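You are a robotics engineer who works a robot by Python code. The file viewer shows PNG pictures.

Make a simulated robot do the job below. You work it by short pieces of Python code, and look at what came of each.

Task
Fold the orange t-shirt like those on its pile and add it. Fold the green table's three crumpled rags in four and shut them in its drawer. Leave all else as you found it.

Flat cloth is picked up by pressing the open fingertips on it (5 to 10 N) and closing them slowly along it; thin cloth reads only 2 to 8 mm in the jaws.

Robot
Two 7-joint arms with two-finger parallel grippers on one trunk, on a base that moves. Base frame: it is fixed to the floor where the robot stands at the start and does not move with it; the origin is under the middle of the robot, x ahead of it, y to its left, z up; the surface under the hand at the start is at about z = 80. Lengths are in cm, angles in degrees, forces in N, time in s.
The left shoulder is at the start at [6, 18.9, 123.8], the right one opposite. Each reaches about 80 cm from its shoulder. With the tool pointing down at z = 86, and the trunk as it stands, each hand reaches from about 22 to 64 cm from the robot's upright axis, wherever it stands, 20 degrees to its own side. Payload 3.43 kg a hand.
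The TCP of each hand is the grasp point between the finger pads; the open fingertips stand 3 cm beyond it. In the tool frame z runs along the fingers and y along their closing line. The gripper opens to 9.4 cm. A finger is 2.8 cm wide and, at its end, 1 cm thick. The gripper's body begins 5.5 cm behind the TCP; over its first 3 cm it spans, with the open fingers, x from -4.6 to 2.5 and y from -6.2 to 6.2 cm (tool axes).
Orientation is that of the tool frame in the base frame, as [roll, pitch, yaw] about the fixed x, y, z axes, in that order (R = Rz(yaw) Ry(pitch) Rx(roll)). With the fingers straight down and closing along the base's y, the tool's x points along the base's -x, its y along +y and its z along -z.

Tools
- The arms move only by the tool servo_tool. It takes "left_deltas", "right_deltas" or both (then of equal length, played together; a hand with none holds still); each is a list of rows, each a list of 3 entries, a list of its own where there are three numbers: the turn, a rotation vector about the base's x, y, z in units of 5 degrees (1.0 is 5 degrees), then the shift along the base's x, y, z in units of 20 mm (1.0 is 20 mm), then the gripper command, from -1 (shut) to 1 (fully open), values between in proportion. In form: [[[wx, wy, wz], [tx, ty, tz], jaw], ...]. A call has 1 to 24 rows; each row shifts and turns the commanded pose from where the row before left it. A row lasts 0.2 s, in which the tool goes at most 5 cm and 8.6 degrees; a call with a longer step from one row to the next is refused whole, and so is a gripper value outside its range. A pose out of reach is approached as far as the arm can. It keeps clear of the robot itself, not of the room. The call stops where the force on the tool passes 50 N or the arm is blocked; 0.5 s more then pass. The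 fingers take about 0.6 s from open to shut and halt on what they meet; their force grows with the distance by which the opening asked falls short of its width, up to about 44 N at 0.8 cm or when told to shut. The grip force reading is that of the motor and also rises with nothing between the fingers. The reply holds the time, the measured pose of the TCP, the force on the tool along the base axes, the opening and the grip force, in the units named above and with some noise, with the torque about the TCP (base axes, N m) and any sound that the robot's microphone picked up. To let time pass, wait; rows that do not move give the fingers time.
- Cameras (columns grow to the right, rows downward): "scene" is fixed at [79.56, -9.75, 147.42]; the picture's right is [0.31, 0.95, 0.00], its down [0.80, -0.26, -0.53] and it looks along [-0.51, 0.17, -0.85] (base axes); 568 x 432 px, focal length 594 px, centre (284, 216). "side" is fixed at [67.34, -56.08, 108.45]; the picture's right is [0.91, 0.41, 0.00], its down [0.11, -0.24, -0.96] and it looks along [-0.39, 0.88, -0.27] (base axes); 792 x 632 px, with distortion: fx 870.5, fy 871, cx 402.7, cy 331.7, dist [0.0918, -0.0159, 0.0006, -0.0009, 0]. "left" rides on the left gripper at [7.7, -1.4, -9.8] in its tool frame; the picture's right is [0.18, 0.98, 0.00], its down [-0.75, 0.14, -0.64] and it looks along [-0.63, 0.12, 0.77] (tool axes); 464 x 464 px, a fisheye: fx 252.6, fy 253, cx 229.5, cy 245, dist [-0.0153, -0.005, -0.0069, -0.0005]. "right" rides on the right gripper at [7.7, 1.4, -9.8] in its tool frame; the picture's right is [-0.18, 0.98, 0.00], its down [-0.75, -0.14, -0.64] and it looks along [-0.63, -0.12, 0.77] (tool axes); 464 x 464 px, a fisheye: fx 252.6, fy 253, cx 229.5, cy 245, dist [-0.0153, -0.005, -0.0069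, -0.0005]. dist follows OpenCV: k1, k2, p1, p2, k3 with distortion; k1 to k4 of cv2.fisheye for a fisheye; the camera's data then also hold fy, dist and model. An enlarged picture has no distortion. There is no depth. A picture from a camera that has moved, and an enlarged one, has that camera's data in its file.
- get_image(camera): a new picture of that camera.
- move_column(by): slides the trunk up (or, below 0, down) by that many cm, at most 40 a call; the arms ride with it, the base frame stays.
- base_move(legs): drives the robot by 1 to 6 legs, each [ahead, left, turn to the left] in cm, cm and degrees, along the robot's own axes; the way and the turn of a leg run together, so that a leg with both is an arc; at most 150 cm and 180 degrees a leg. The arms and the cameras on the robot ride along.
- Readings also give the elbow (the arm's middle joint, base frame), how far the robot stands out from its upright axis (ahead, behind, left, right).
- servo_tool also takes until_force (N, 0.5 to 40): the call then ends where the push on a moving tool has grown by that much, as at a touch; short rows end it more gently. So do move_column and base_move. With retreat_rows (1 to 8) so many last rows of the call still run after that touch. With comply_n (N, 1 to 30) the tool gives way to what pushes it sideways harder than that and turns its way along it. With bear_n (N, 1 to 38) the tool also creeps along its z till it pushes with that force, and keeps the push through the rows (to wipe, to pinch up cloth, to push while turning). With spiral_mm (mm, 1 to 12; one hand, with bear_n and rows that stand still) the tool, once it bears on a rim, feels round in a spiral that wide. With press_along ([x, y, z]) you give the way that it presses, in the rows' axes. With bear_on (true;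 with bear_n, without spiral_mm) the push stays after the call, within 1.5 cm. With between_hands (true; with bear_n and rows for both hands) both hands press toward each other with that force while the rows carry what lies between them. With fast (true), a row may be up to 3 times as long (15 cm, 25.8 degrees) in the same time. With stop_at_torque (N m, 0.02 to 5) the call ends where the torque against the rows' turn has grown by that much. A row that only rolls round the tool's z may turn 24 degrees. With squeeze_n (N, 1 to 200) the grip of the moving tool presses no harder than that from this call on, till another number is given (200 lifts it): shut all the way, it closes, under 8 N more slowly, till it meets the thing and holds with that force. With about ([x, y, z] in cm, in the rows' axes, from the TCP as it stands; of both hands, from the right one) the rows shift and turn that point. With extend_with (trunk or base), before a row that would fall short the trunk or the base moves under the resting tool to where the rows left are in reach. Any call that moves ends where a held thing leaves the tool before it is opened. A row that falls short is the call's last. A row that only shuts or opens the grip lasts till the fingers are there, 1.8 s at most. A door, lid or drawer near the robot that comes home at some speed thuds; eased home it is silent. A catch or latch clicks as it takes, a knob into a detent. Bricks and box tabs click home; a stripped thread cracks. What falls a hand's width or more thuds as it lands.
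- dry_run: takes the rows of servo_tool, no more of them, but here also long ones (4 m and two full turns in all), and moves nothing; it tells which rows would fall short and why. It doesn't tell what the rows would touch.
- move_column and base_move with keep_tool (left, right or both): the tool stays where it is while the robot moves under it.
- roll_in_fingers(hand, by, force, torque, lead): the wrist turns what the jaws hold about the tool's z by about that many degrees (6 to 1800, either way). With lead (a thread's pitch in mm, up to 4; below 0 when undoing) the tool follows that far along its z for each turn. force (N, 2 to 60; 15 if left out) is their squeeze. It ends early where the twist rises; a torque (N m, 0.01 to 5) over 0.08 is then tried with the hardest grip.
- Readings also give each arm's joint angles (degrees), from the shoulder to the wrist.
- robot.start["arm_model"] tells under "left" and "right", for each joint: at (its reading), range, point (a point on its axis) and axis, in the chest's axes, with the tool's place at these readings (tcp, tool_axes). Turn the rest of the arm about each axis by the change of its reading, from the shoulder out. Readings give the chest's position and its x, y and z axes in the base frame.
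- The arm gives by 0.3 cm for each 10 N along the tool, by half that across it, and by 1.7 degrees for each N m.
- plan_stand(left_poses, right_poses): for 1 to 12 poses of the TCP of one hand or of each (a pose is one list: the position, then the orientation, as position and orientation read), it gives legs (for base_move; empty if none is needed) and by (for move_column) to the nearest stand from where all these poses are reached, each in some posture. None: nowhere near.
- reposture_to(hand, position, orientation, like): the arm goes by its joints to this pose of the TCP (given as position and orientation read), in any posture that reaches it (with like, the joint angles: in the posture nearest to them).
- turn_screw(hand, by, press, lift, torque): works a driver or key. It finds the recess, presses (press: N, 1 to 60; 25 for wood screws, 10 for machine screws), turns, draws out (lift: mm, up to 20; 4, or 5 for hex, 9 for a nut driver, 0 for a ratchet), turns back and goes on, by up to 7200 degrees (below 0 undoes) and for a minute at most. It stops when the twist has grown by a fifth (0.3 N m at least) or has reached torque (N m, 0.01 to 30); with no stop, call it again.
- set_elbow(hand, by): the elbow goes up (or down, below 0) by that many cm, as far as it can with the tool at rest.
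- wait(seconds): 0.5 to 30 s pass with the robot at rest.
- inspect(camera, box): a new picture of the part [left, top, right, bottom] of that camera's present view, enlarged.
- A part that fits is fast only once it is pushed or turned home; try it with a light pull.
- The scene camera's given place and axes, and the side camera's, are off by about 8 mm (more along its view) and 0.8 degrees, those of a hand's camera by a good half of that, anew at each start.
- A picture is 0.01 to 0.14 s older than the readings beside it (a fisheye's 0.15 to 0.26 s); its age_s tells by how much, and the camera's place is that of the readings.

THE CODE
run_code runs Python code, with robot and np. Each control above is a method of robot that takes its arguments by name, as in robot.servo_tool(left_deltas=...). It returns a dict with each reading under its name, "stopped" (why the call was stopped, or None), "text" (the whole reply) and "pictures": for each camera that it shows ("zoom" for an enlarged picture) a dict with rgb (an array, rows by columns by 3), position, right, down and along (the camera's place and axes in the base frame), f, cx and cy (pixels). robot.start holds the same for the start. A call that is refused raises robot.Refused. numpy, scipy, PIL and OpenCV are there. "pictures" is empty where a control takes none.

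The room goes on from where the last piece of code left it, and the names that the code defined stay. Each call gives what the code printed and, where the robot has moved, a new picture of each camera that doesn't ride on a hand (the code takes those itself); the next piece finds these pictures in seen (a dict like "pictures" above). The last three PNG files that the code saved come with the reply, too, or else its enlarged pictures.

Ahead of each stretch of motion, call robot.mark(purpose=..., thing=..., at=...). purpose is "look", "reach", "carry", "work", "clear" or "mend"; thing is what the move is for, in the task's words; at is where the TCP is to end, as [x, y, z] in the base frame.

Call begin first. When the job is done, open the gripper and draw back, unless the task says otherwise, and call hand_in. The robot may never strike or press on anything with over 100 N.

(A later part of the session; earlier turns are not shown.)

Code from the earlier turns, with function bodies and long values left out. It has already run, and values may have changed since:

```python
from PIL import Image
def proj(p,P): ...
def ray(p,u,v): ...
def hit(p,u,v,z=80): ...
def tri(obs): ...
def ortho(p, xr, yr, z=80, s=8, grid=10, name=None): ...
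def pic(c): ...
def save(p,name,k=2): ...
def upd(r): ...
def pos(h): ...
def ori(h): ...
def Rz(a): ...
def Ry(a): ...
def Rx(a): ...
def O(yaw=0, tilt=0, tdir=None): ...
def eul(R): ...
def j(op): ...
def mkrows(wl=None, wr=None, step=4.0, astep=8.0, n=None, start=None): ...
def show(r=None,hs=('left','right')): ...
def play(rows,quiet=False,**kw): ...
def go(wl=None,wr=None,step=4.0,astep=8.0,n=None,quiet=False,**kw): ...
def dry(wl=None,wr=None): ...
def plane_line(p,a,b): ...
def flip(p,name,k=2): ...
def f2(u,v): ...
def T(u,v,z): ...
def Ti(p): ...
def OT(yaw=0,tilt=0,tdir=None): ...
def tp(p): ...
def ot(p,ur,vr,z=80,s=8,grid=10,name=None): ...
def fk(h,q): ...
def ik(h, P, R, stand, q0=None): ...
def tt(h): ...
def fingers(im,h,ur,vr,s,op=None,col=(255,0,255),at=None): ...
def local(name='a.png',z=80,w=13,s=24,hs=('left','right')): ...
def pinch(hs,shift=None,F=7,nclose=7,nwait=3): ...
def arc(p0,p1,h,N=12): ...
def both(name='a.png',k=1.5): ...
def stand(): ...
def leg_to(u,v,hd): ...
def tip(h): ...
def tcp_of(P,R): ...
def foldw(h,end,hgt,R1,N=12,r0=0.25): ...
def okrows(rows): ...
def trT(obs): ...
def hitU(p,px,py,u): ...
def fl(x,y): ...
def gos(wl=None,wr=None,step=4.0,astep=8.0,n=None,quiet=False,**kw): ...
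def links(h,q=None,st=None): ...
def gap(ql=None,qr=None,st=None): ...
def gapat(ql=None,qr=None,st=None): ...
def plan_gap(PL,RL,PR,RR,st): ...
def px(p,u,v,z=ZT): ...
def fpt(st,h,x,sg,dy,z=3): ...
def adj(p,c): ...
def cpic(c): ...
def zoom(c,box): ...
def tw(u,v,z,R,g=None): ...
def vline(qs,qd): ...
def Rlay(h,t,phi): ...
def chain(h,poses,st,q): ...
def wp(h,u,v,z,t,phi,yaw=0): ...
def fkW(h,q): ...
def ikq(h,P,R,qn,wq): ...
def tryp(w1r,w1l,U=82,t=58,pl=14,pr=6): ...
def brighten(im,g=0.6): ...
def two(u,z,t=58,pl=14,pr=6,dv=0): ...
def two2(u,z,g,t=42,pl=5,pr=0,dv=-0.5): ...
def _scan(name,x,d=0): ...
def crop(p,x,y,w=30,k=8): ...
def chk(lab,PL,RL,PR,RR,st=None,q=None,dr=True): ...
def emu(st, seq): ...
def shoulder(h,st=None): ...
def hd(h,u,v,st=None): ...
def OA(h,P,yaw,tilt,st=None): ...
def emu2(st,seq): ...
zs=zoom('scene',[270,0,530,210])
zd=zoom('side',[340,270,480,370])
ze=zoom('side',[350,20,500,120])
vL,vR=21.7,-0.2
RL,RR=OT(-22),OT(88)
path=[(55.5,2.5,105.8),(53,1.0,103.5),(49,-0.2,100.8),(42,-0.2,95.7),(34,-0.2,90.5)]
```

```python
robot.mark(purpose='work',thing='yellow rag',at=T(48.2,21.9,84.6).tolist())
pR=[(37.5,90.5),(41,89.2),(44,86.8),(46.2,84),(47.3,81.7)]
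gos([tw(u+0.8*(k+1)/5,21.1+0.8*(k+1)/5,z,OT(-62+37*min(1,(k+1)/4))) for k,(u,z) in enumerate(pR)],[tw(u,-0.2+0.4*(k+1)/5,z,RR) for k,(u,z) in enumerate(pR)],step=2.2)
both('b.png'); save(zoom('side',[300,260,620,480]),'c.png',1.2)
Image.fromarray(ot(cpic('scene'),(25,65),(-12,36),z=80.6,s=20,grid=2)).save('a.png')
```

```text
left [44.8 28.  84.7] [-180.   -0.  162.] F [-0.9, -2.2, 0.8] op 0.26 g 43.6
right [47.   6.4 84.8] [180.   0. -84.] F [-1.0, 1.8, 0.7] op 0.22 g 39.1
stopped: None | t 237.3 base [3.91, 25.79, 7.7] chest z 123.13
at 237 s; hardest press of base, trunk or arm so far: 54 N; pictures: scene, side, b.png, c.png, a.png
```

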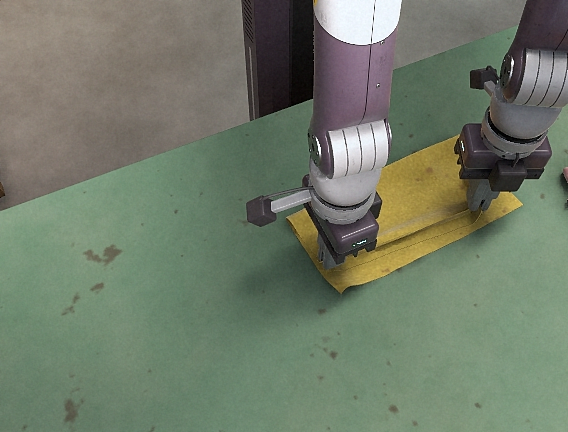

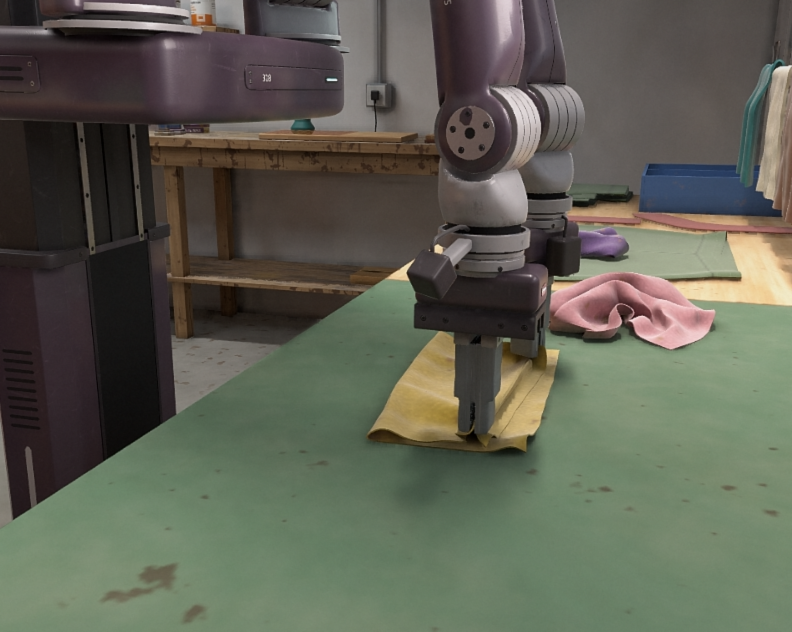

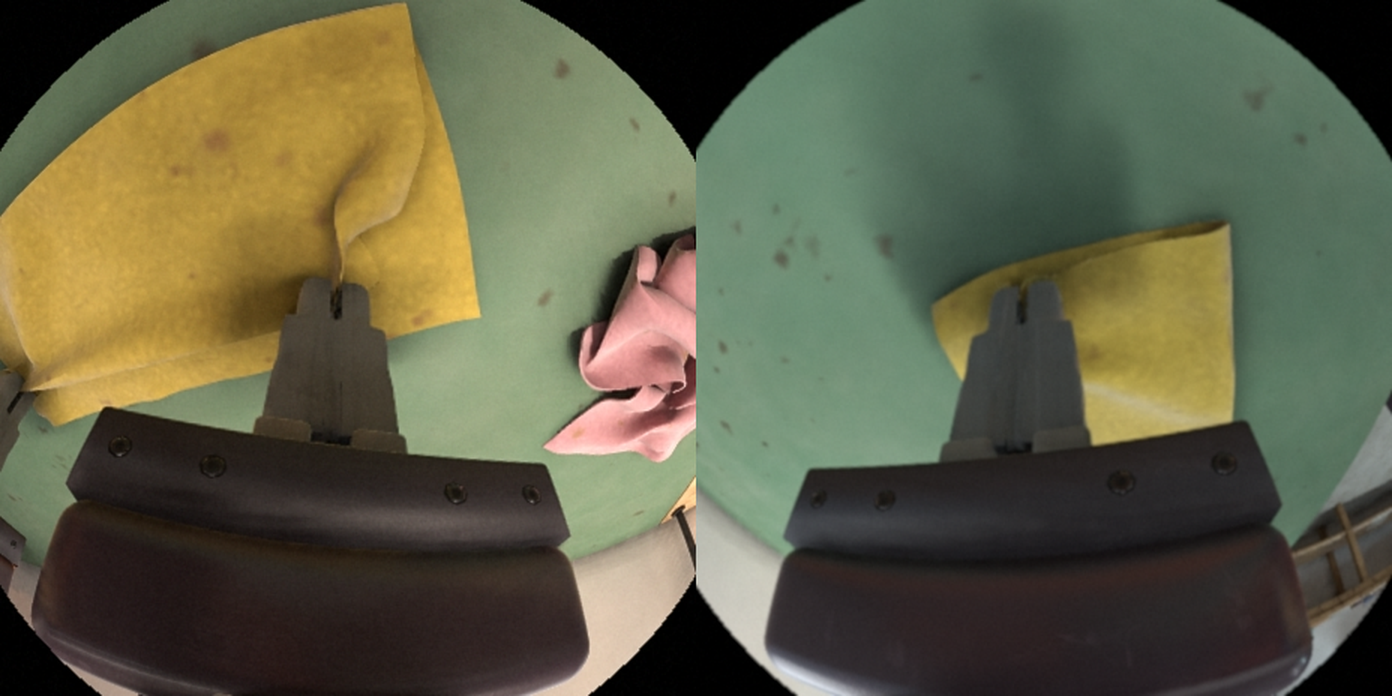

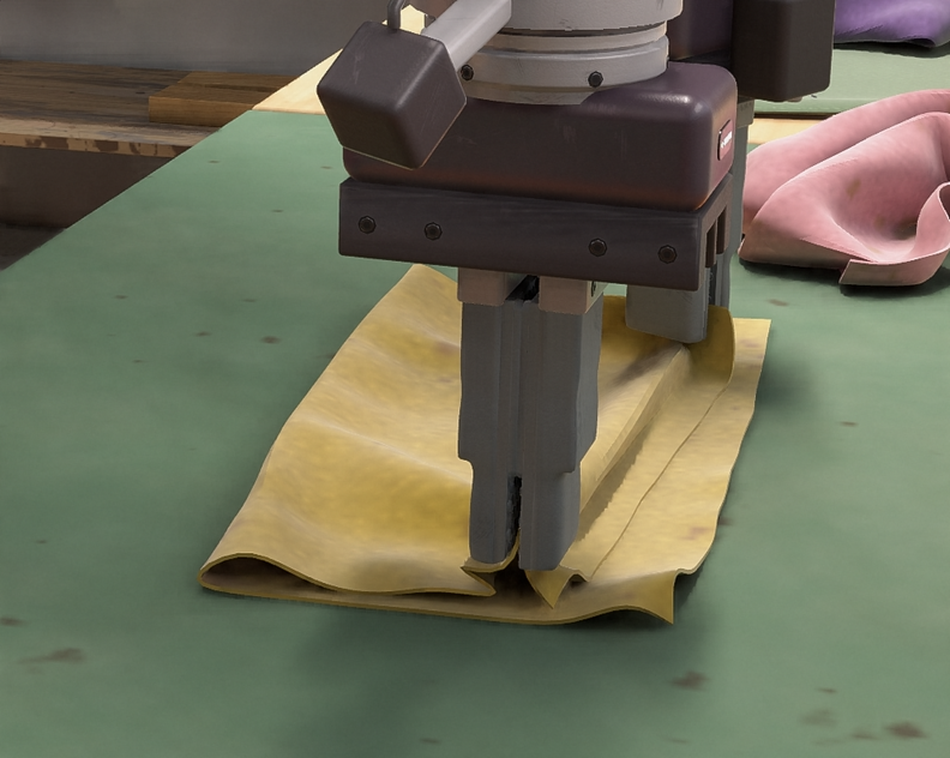

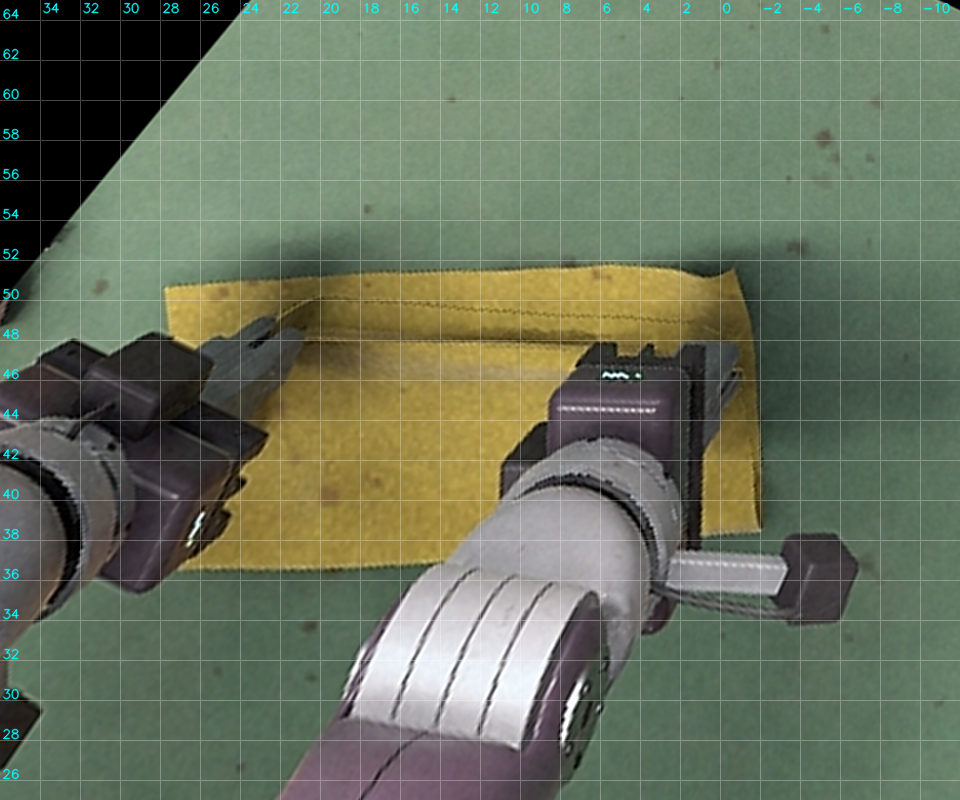

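```python
robot.mark(purpose='clear',thing='yellow rag',at=T(48.3,23.5,88).tolist())
gos([tw(48.4,23.0,82.0,OT(-25),j(2.5)),tw(48.6,23.8,82.8,OT(-25),j(4.6)),tw(49,25,87,OT(-25))],[tw(47.8,0.1,82.0,RR,j(2.5)),tw(48.2,0.1,82.8,RR,j(4.6)),tw(48.2,1,87,RR)],step=2.5,n=[2,2,2],quiet=True)
robot.mark(purpose='reach',thing='yellow rag',at=T(44,24,92).tolist())
gos([tw(53,38,94,OT(-25)),tw(56,51,94,OT(-25))],[tw(46,12,90,OT(45)),tw(44,24,89,OT(0))],step=4,astep=8.4)
both('b.png'); save(zoom('side',[300,260,620,480]),'c.png',1.2)
Image.fromarray(ot(cpic('scene'),(28,58),(-8,34),z=80.7,s=24,grid=2)).save('a.png')
```

```text
left [48.8 58.  96.9] [180.   0. 162.] F [-0.9, -0.1, -0.4] op 4.66 g 0.2
right [40.6 29.6 91.9] [-180.    0. -172.] F [-0.5, 0.0, 0.0] op 4.62 g 0.0
stopped: None | t 243.2 base [3.91, 25.79, 7.7] chest z 123.13
at 243 s; hardest press of base, trunk or arm so far: 54 N; pictures: scene, side, b.png, c.png, a.png
```

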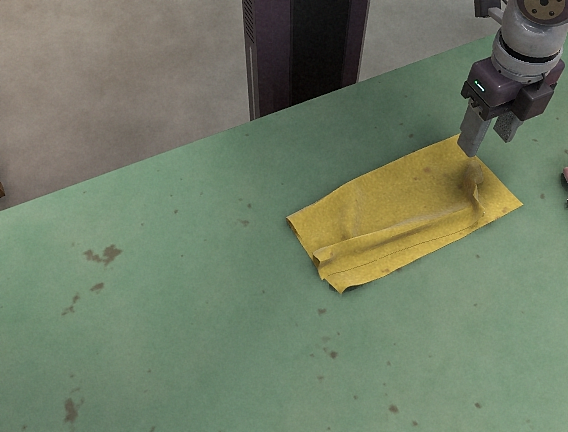

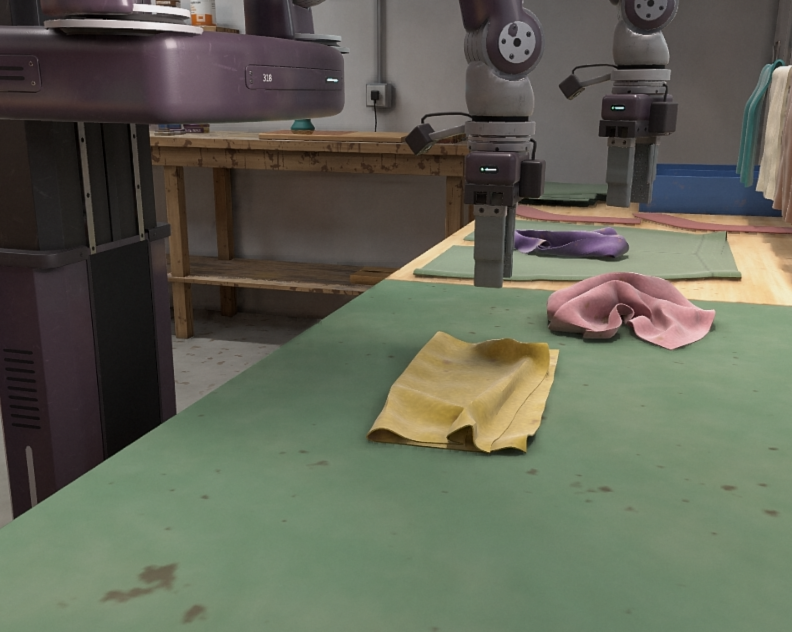

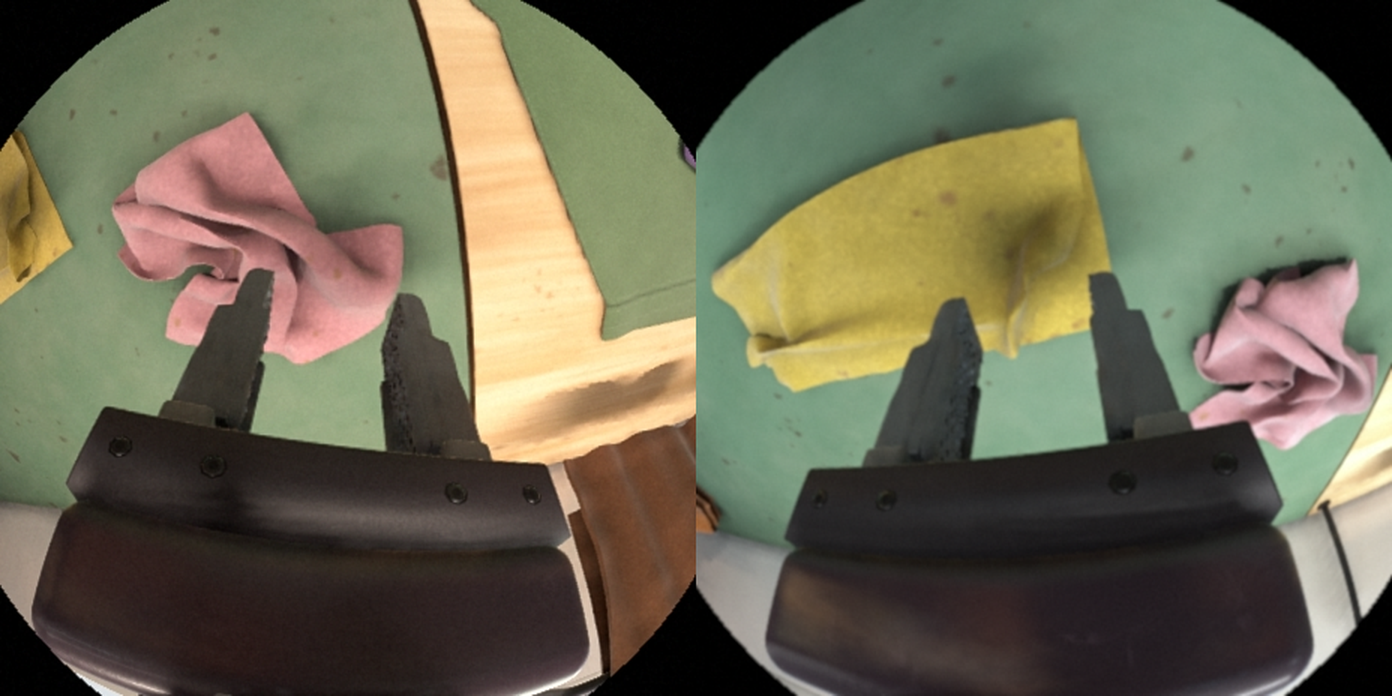

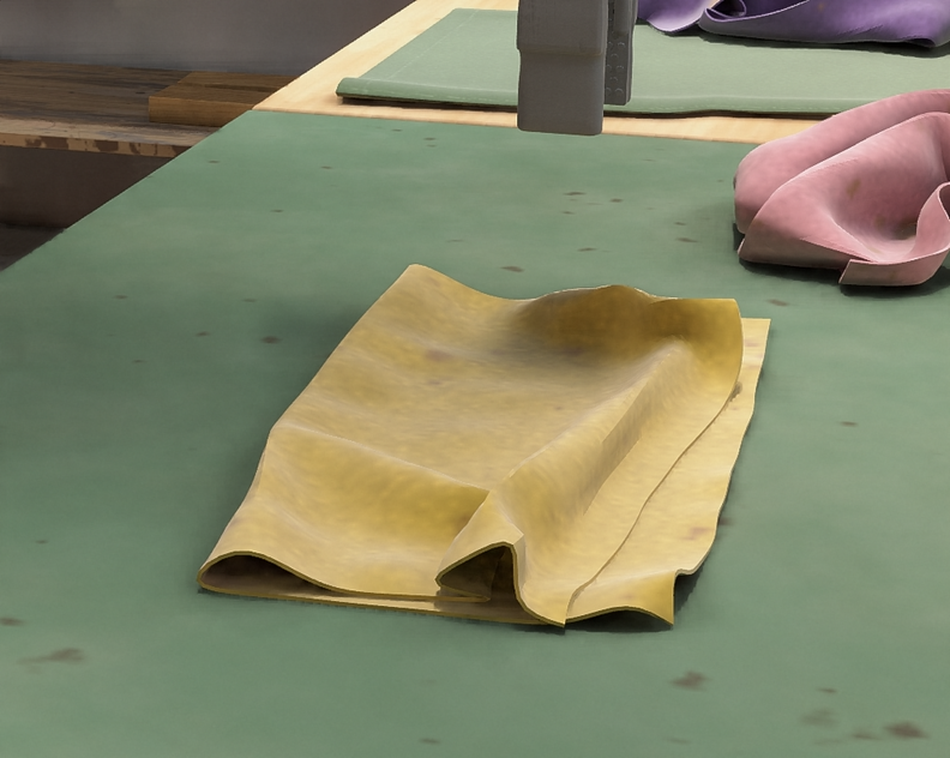

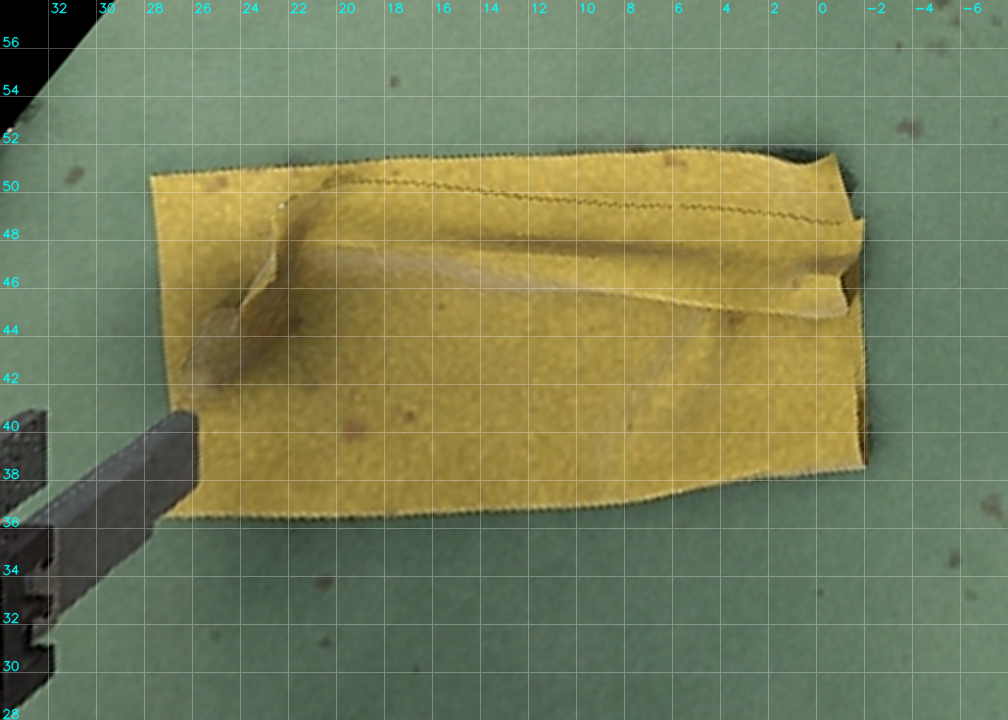

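```python
z1=zoom('right',[150,110,310,270]); save(z1,'a.png',2)
z2=zoom('scene',[430,140,540,240]); save(z2,'b.png',1.8)
z3=zoom('left',[0,70,110,210]); save(z3,'c.png',2)
```

```text
at 243 s; hardest press of base, trunk or arm so far: 54 N; pictures: a.png, b.png, c.png
```

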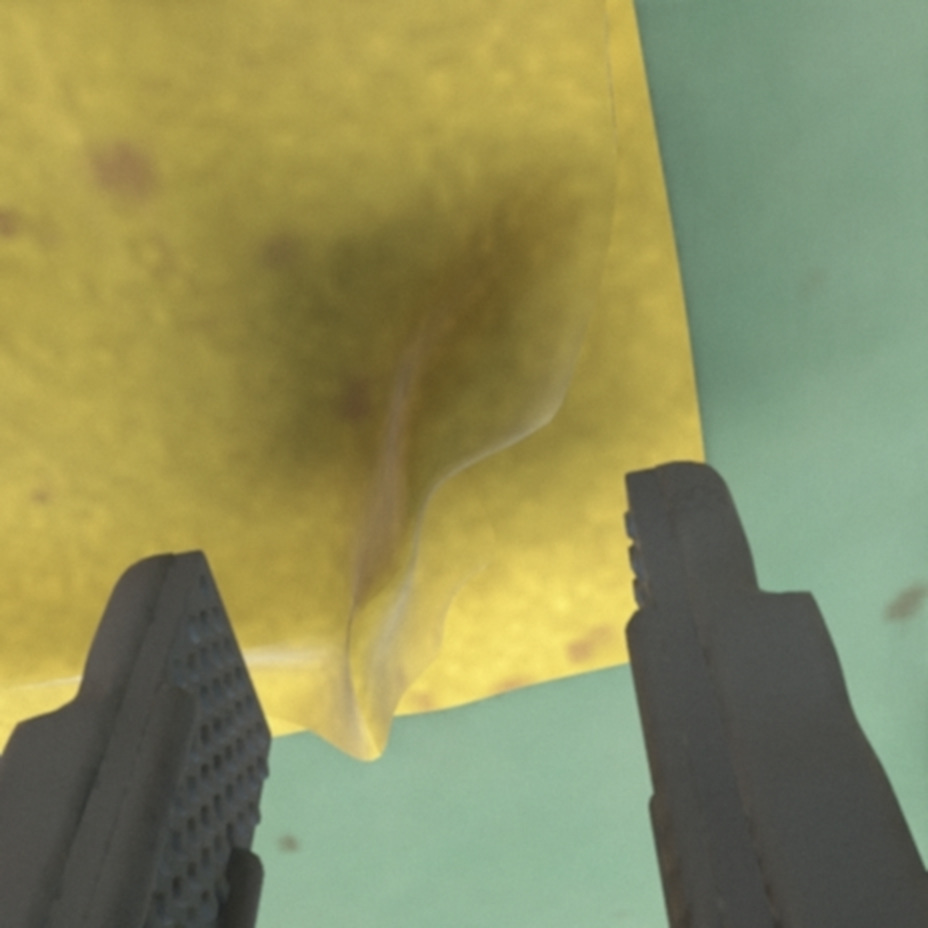

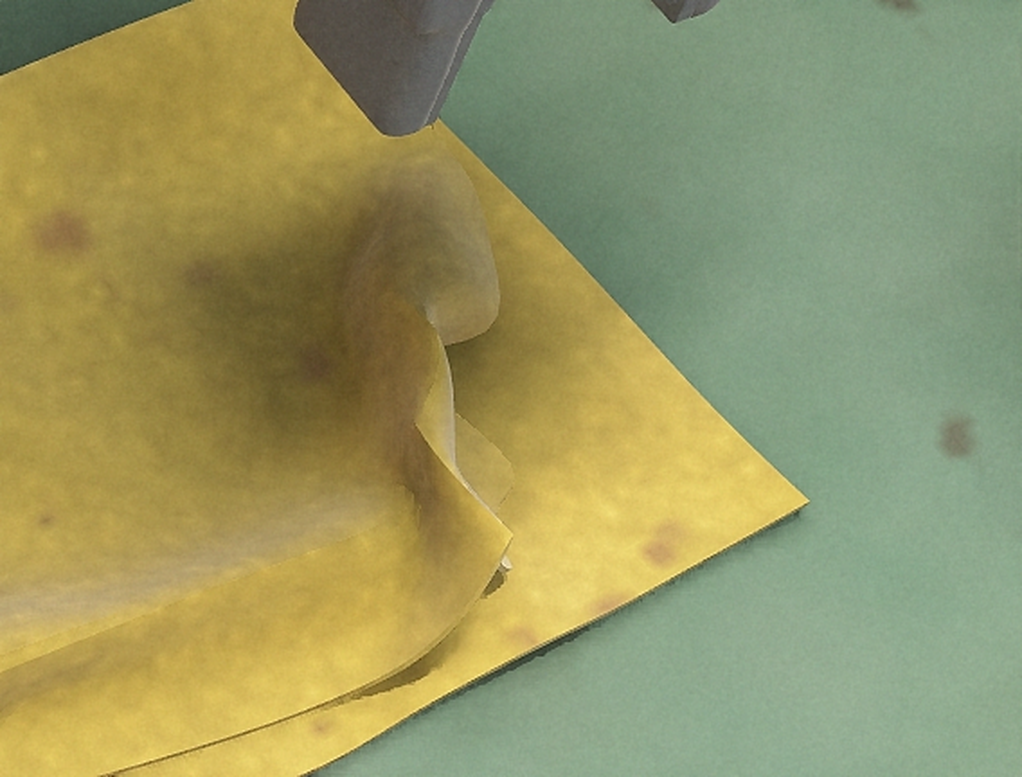

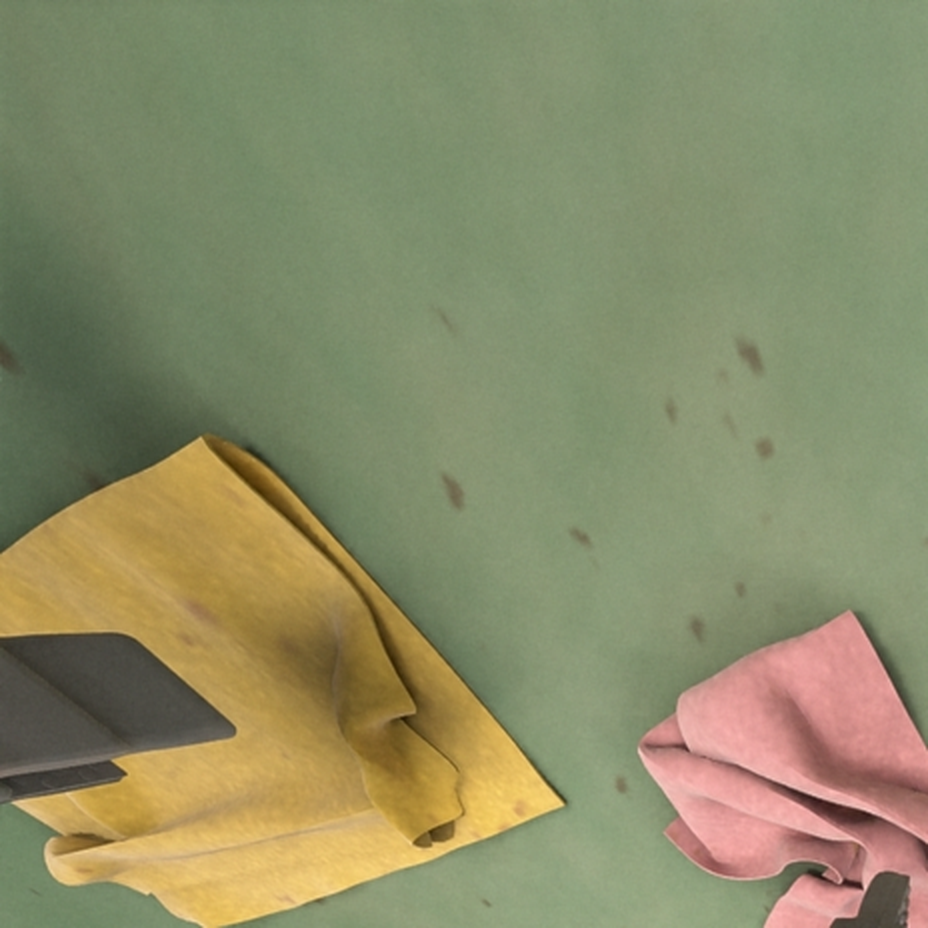

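```python
robot.mark(purpose='reach',thing='yellow rag',at=T(44,12.7,83.8).tolist())
gos(None,[tw(44,15,85,OT(3),j(5.6)),tw(43.9,12.7,82.5,OT(3)),tw(43.9,12.7,80.9,OT(3))],step=3,quiet=True)
robot.mark(purpose='work',thing='yellow rag',at=T(44,12.7,83.6).tolist())
r=pinch(['right'],F=7,nclose=7,nwait=2)
save(pic('right'),'b.png',1.5); save(zoom('side',[300,260,620,480]),'c.png',1.2)
Image.fromarray(ot(cpic('scene'),(28,58),(-8,34),z=80.7,s=24,grid=2)).save('a.png')
```

```text
right [41.9 18.2 83.6] [-180.    0. -170.] F [-0.1, -0.5, 7.9] op 0.37 g 13.0
stopped: None | t 253.9 base [3.91, 25.79, 7.7] chest z 123.13
at 254 s; hardest press of base, trunk or arm so far: 54 N; pictures: scene, side, b.png, c.png, a.png
```

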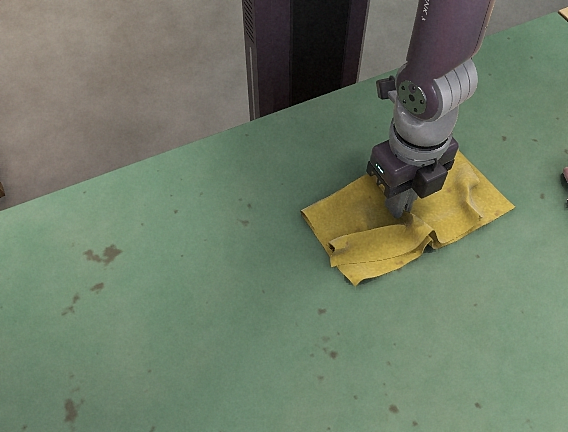

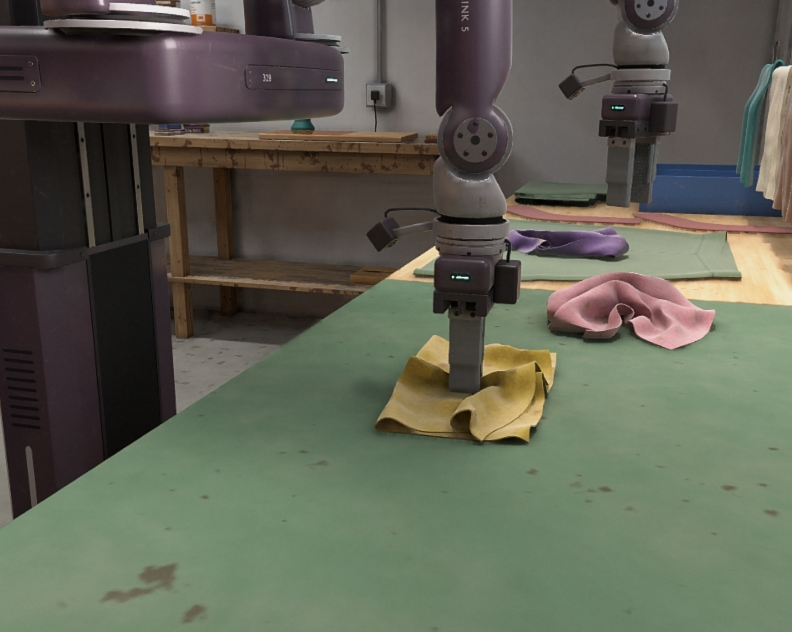

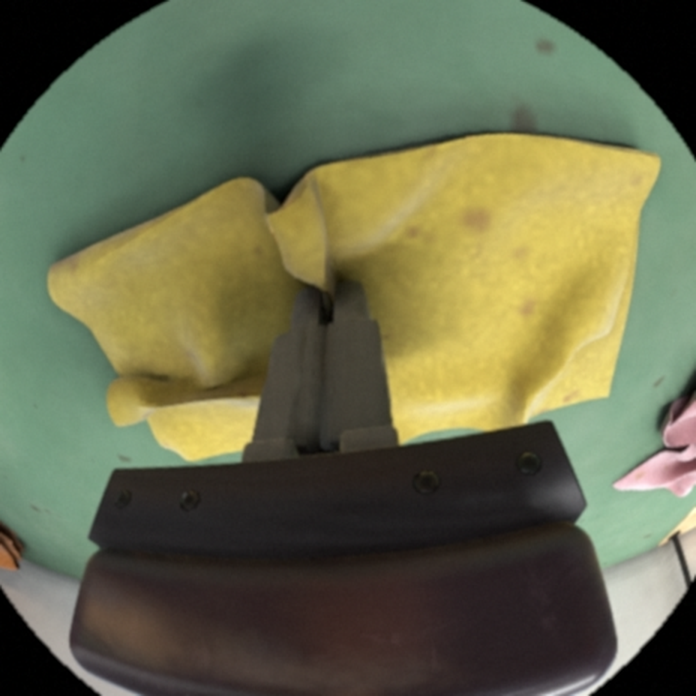

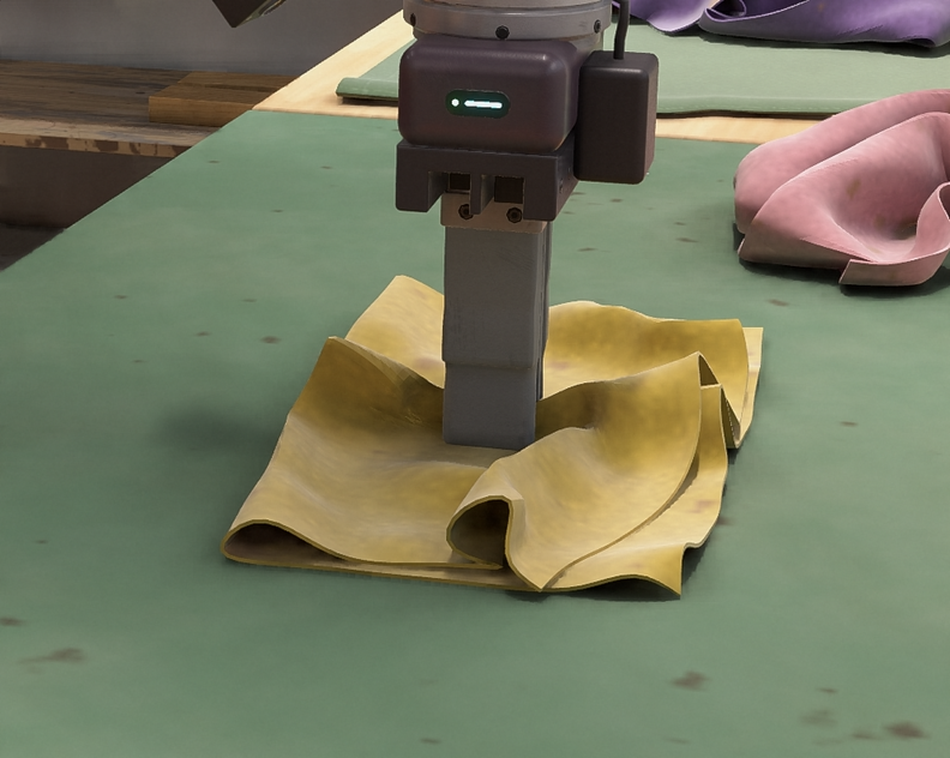

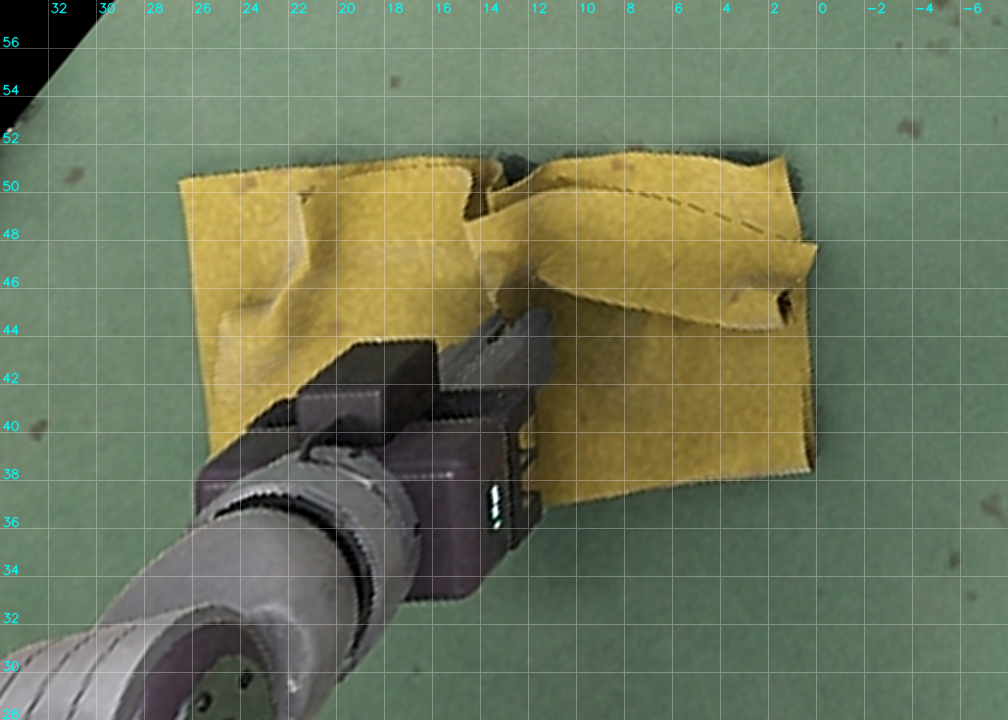

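```python
robot.mark(purpose='work',thing='yellow rag',at=T(55,1,101).tolist())
gos(None,[tw(43.9,12.7,83,OT(3)),tw(43.9,12.7,91,OT(3)),tw(45,11.5,97,OT(15))],step=2.5)
save(pic('right'),'b.png',1.5); save(zoom('side',[330,140,630,440]),'c.png',1.2); save(zoom('scene',[330,80,530,280]),'a.png',1.6)
```

```text
right [43.1 17.3 99.8] [ 180.    0. -157.] F [-0.2, -0.4, -0.5] op 0.33 g 12.9
stopped: None | t 256.0 base [3.91, 25.79, 7.7] chest z 123.13
at 257 s; hardest press of base, trunk or arm so far: 54 N; pictures: scene, side, b.png, c.png, a.png
```

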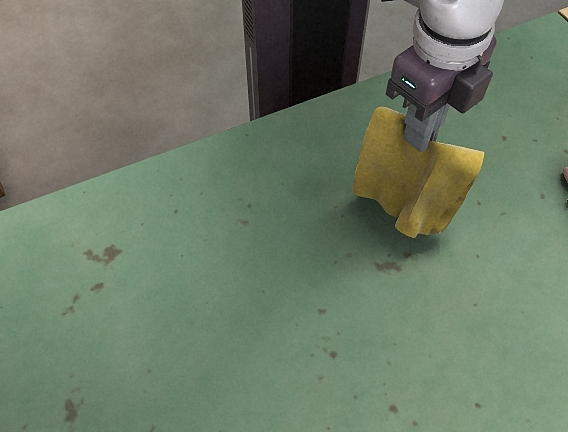

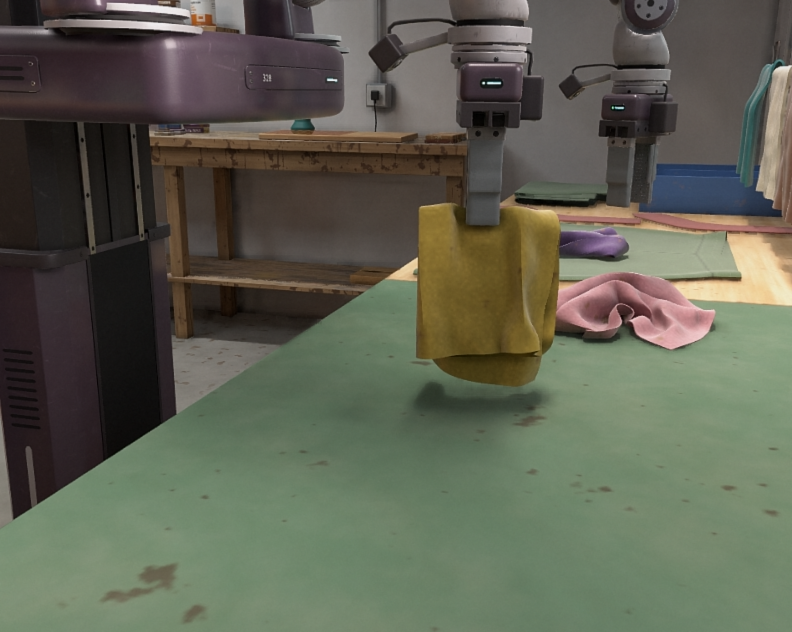

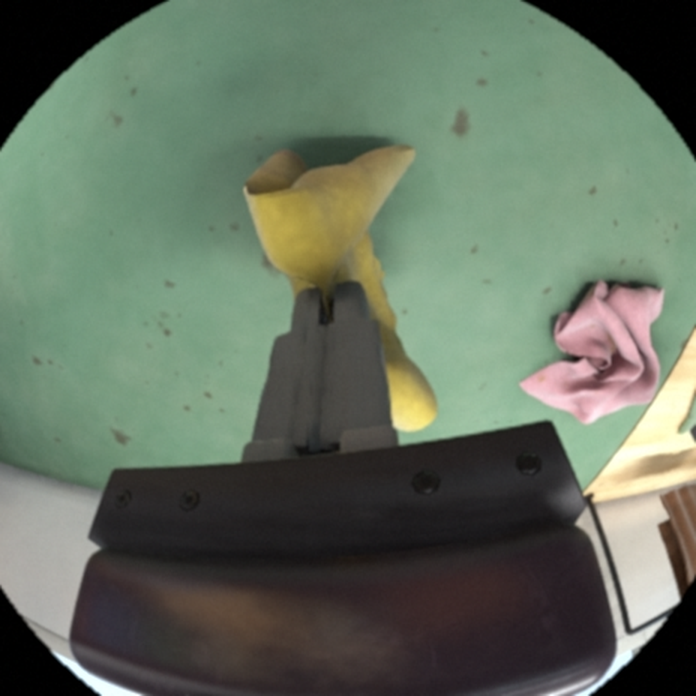

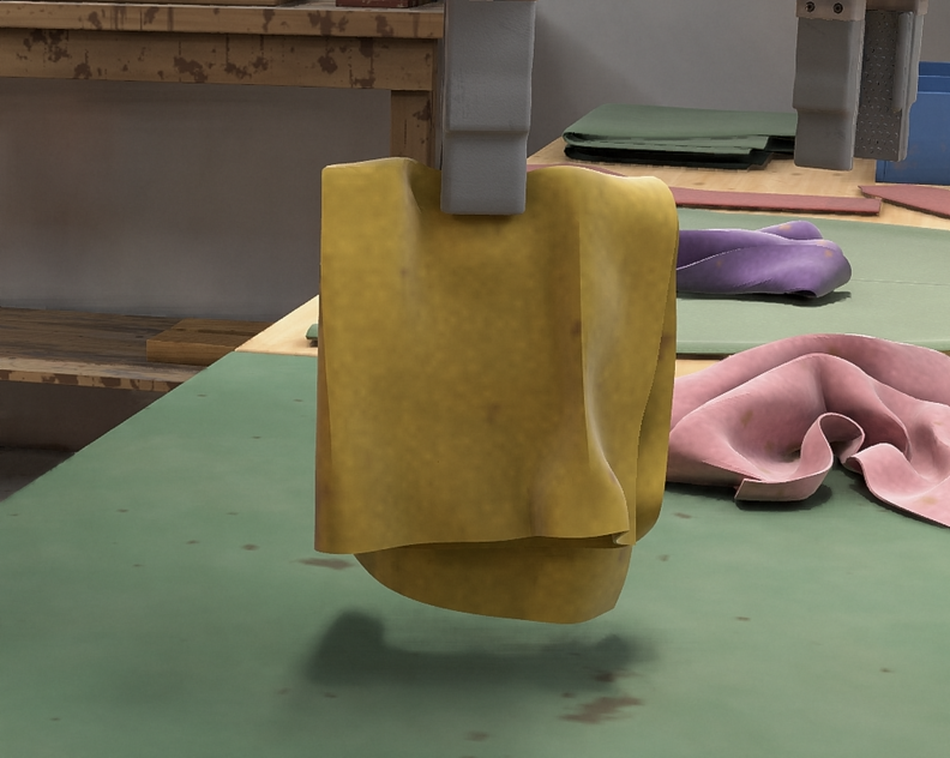

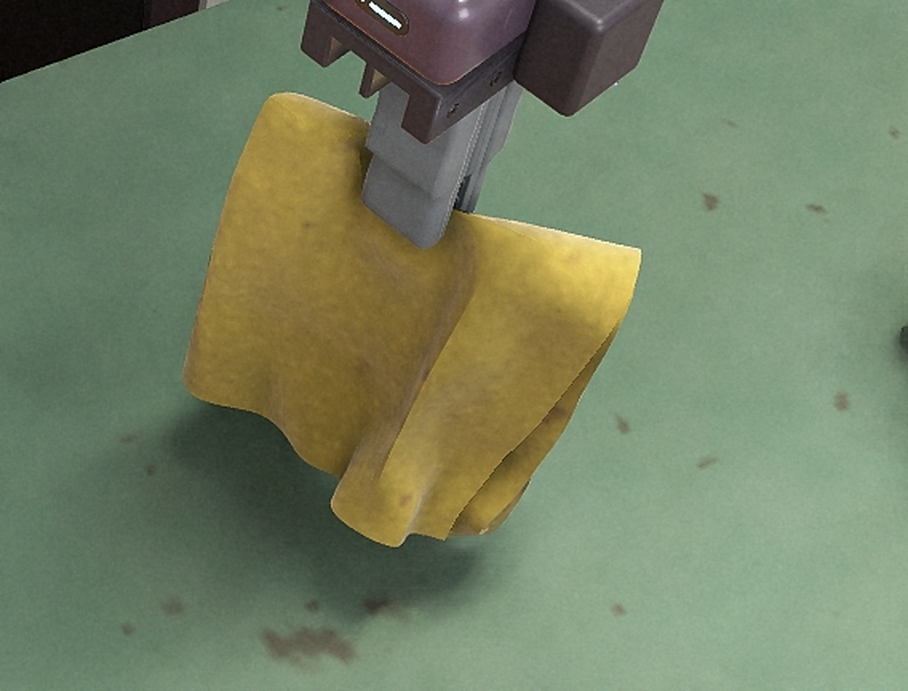

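```python
pl=pic('left'); save(pl,'b.png',1.5); print(np.round(proj(pl,T(45,12,90))[:2]))
save(zoom('right',[140,70,310,300]),'a.png',2)
save(zoom('side',[400,320,580,410]),'c.png',1.2)
```

```text
[-49. 208.]
at 258 s; hardest press of base, trunk or arm so far: 54 N; pictures: b.png, a.png, c.png
```

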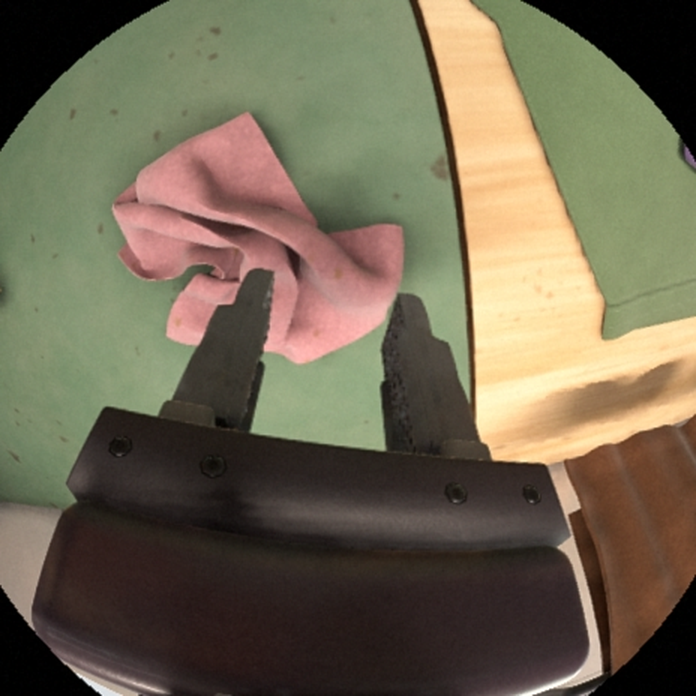

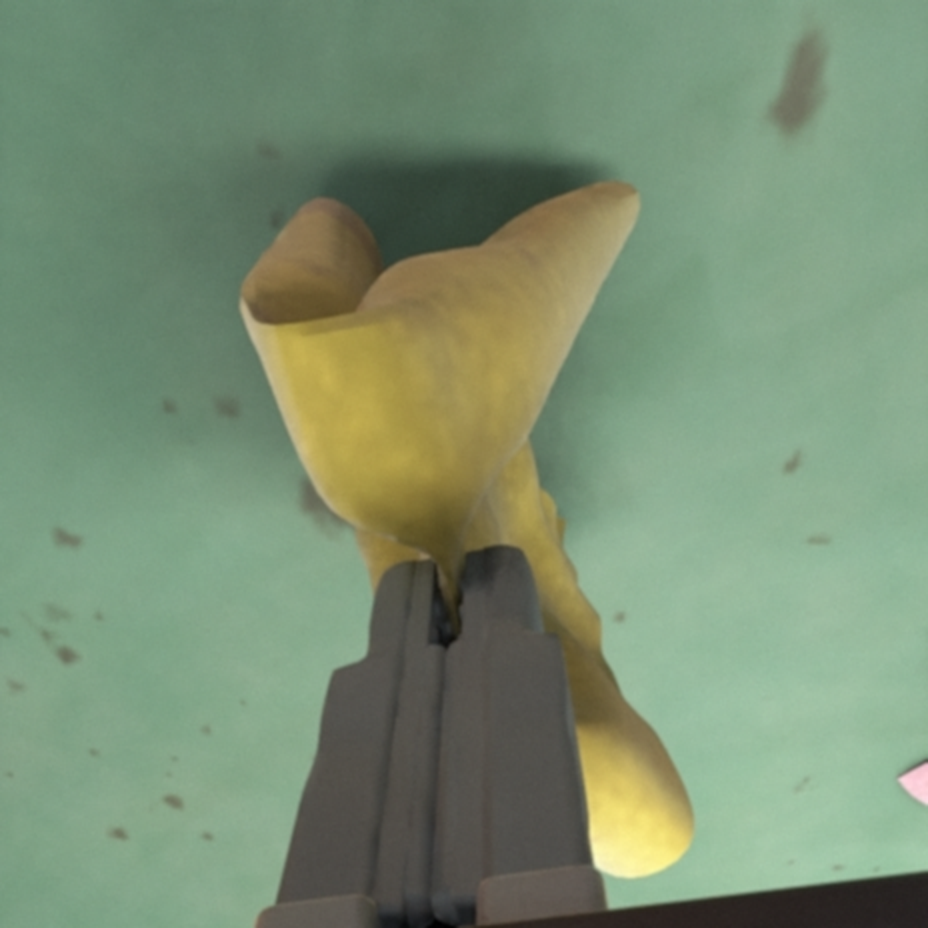

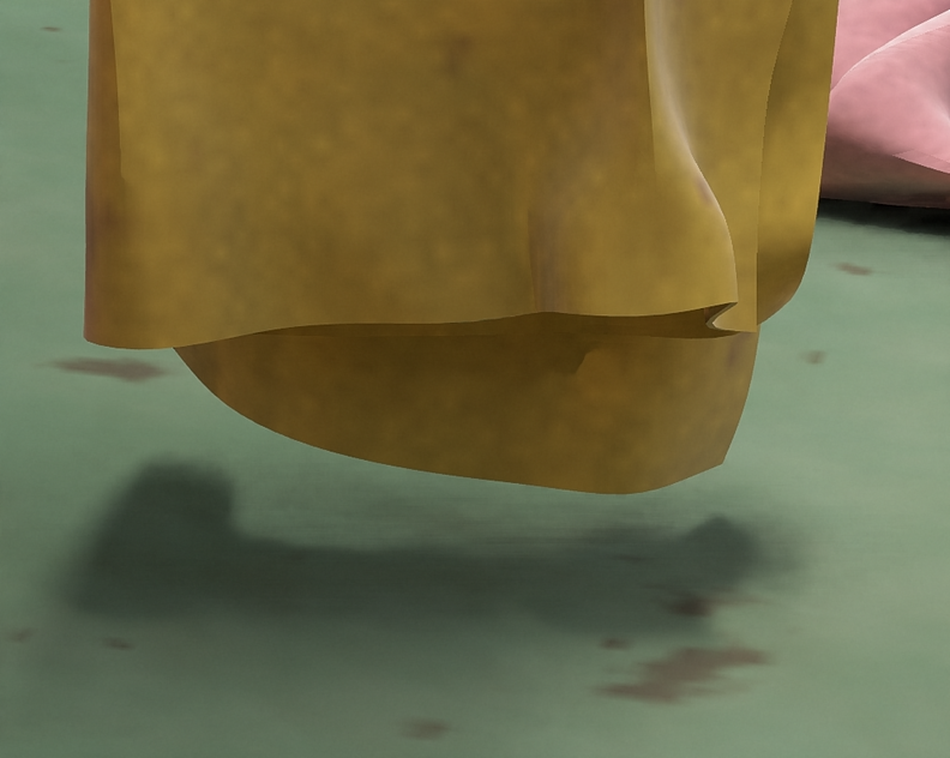

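```python
robot.mark(purpose='work',thing='yellow rag',at=T(55,-3,99).tolist())
gos(None,[tw(51,3,97.3,OT(55)),tw(56,-3,96,OT(90))],step=3,astep=8.4)
save(pic('right'),'b.png',1.5); save(zoom('side',[470,190,770,490]),'c.png',1.2); save(zoom('scene',[250,200,450,400]),'a.png',1.6)
```

```text
right [55.9  4.3 99. ] [-180.   -0.  -82.] F [-0.5, 0.2, -0.3] op 0.33 g 13.2
stopped: None | t 260.6 base [3.91, 25.79, 7.7] chest z 123.11
at 261 s; hardest press of base, trunk or arm so far: 54 N; pictures: scene, side, b.png, c.png, a.png
```

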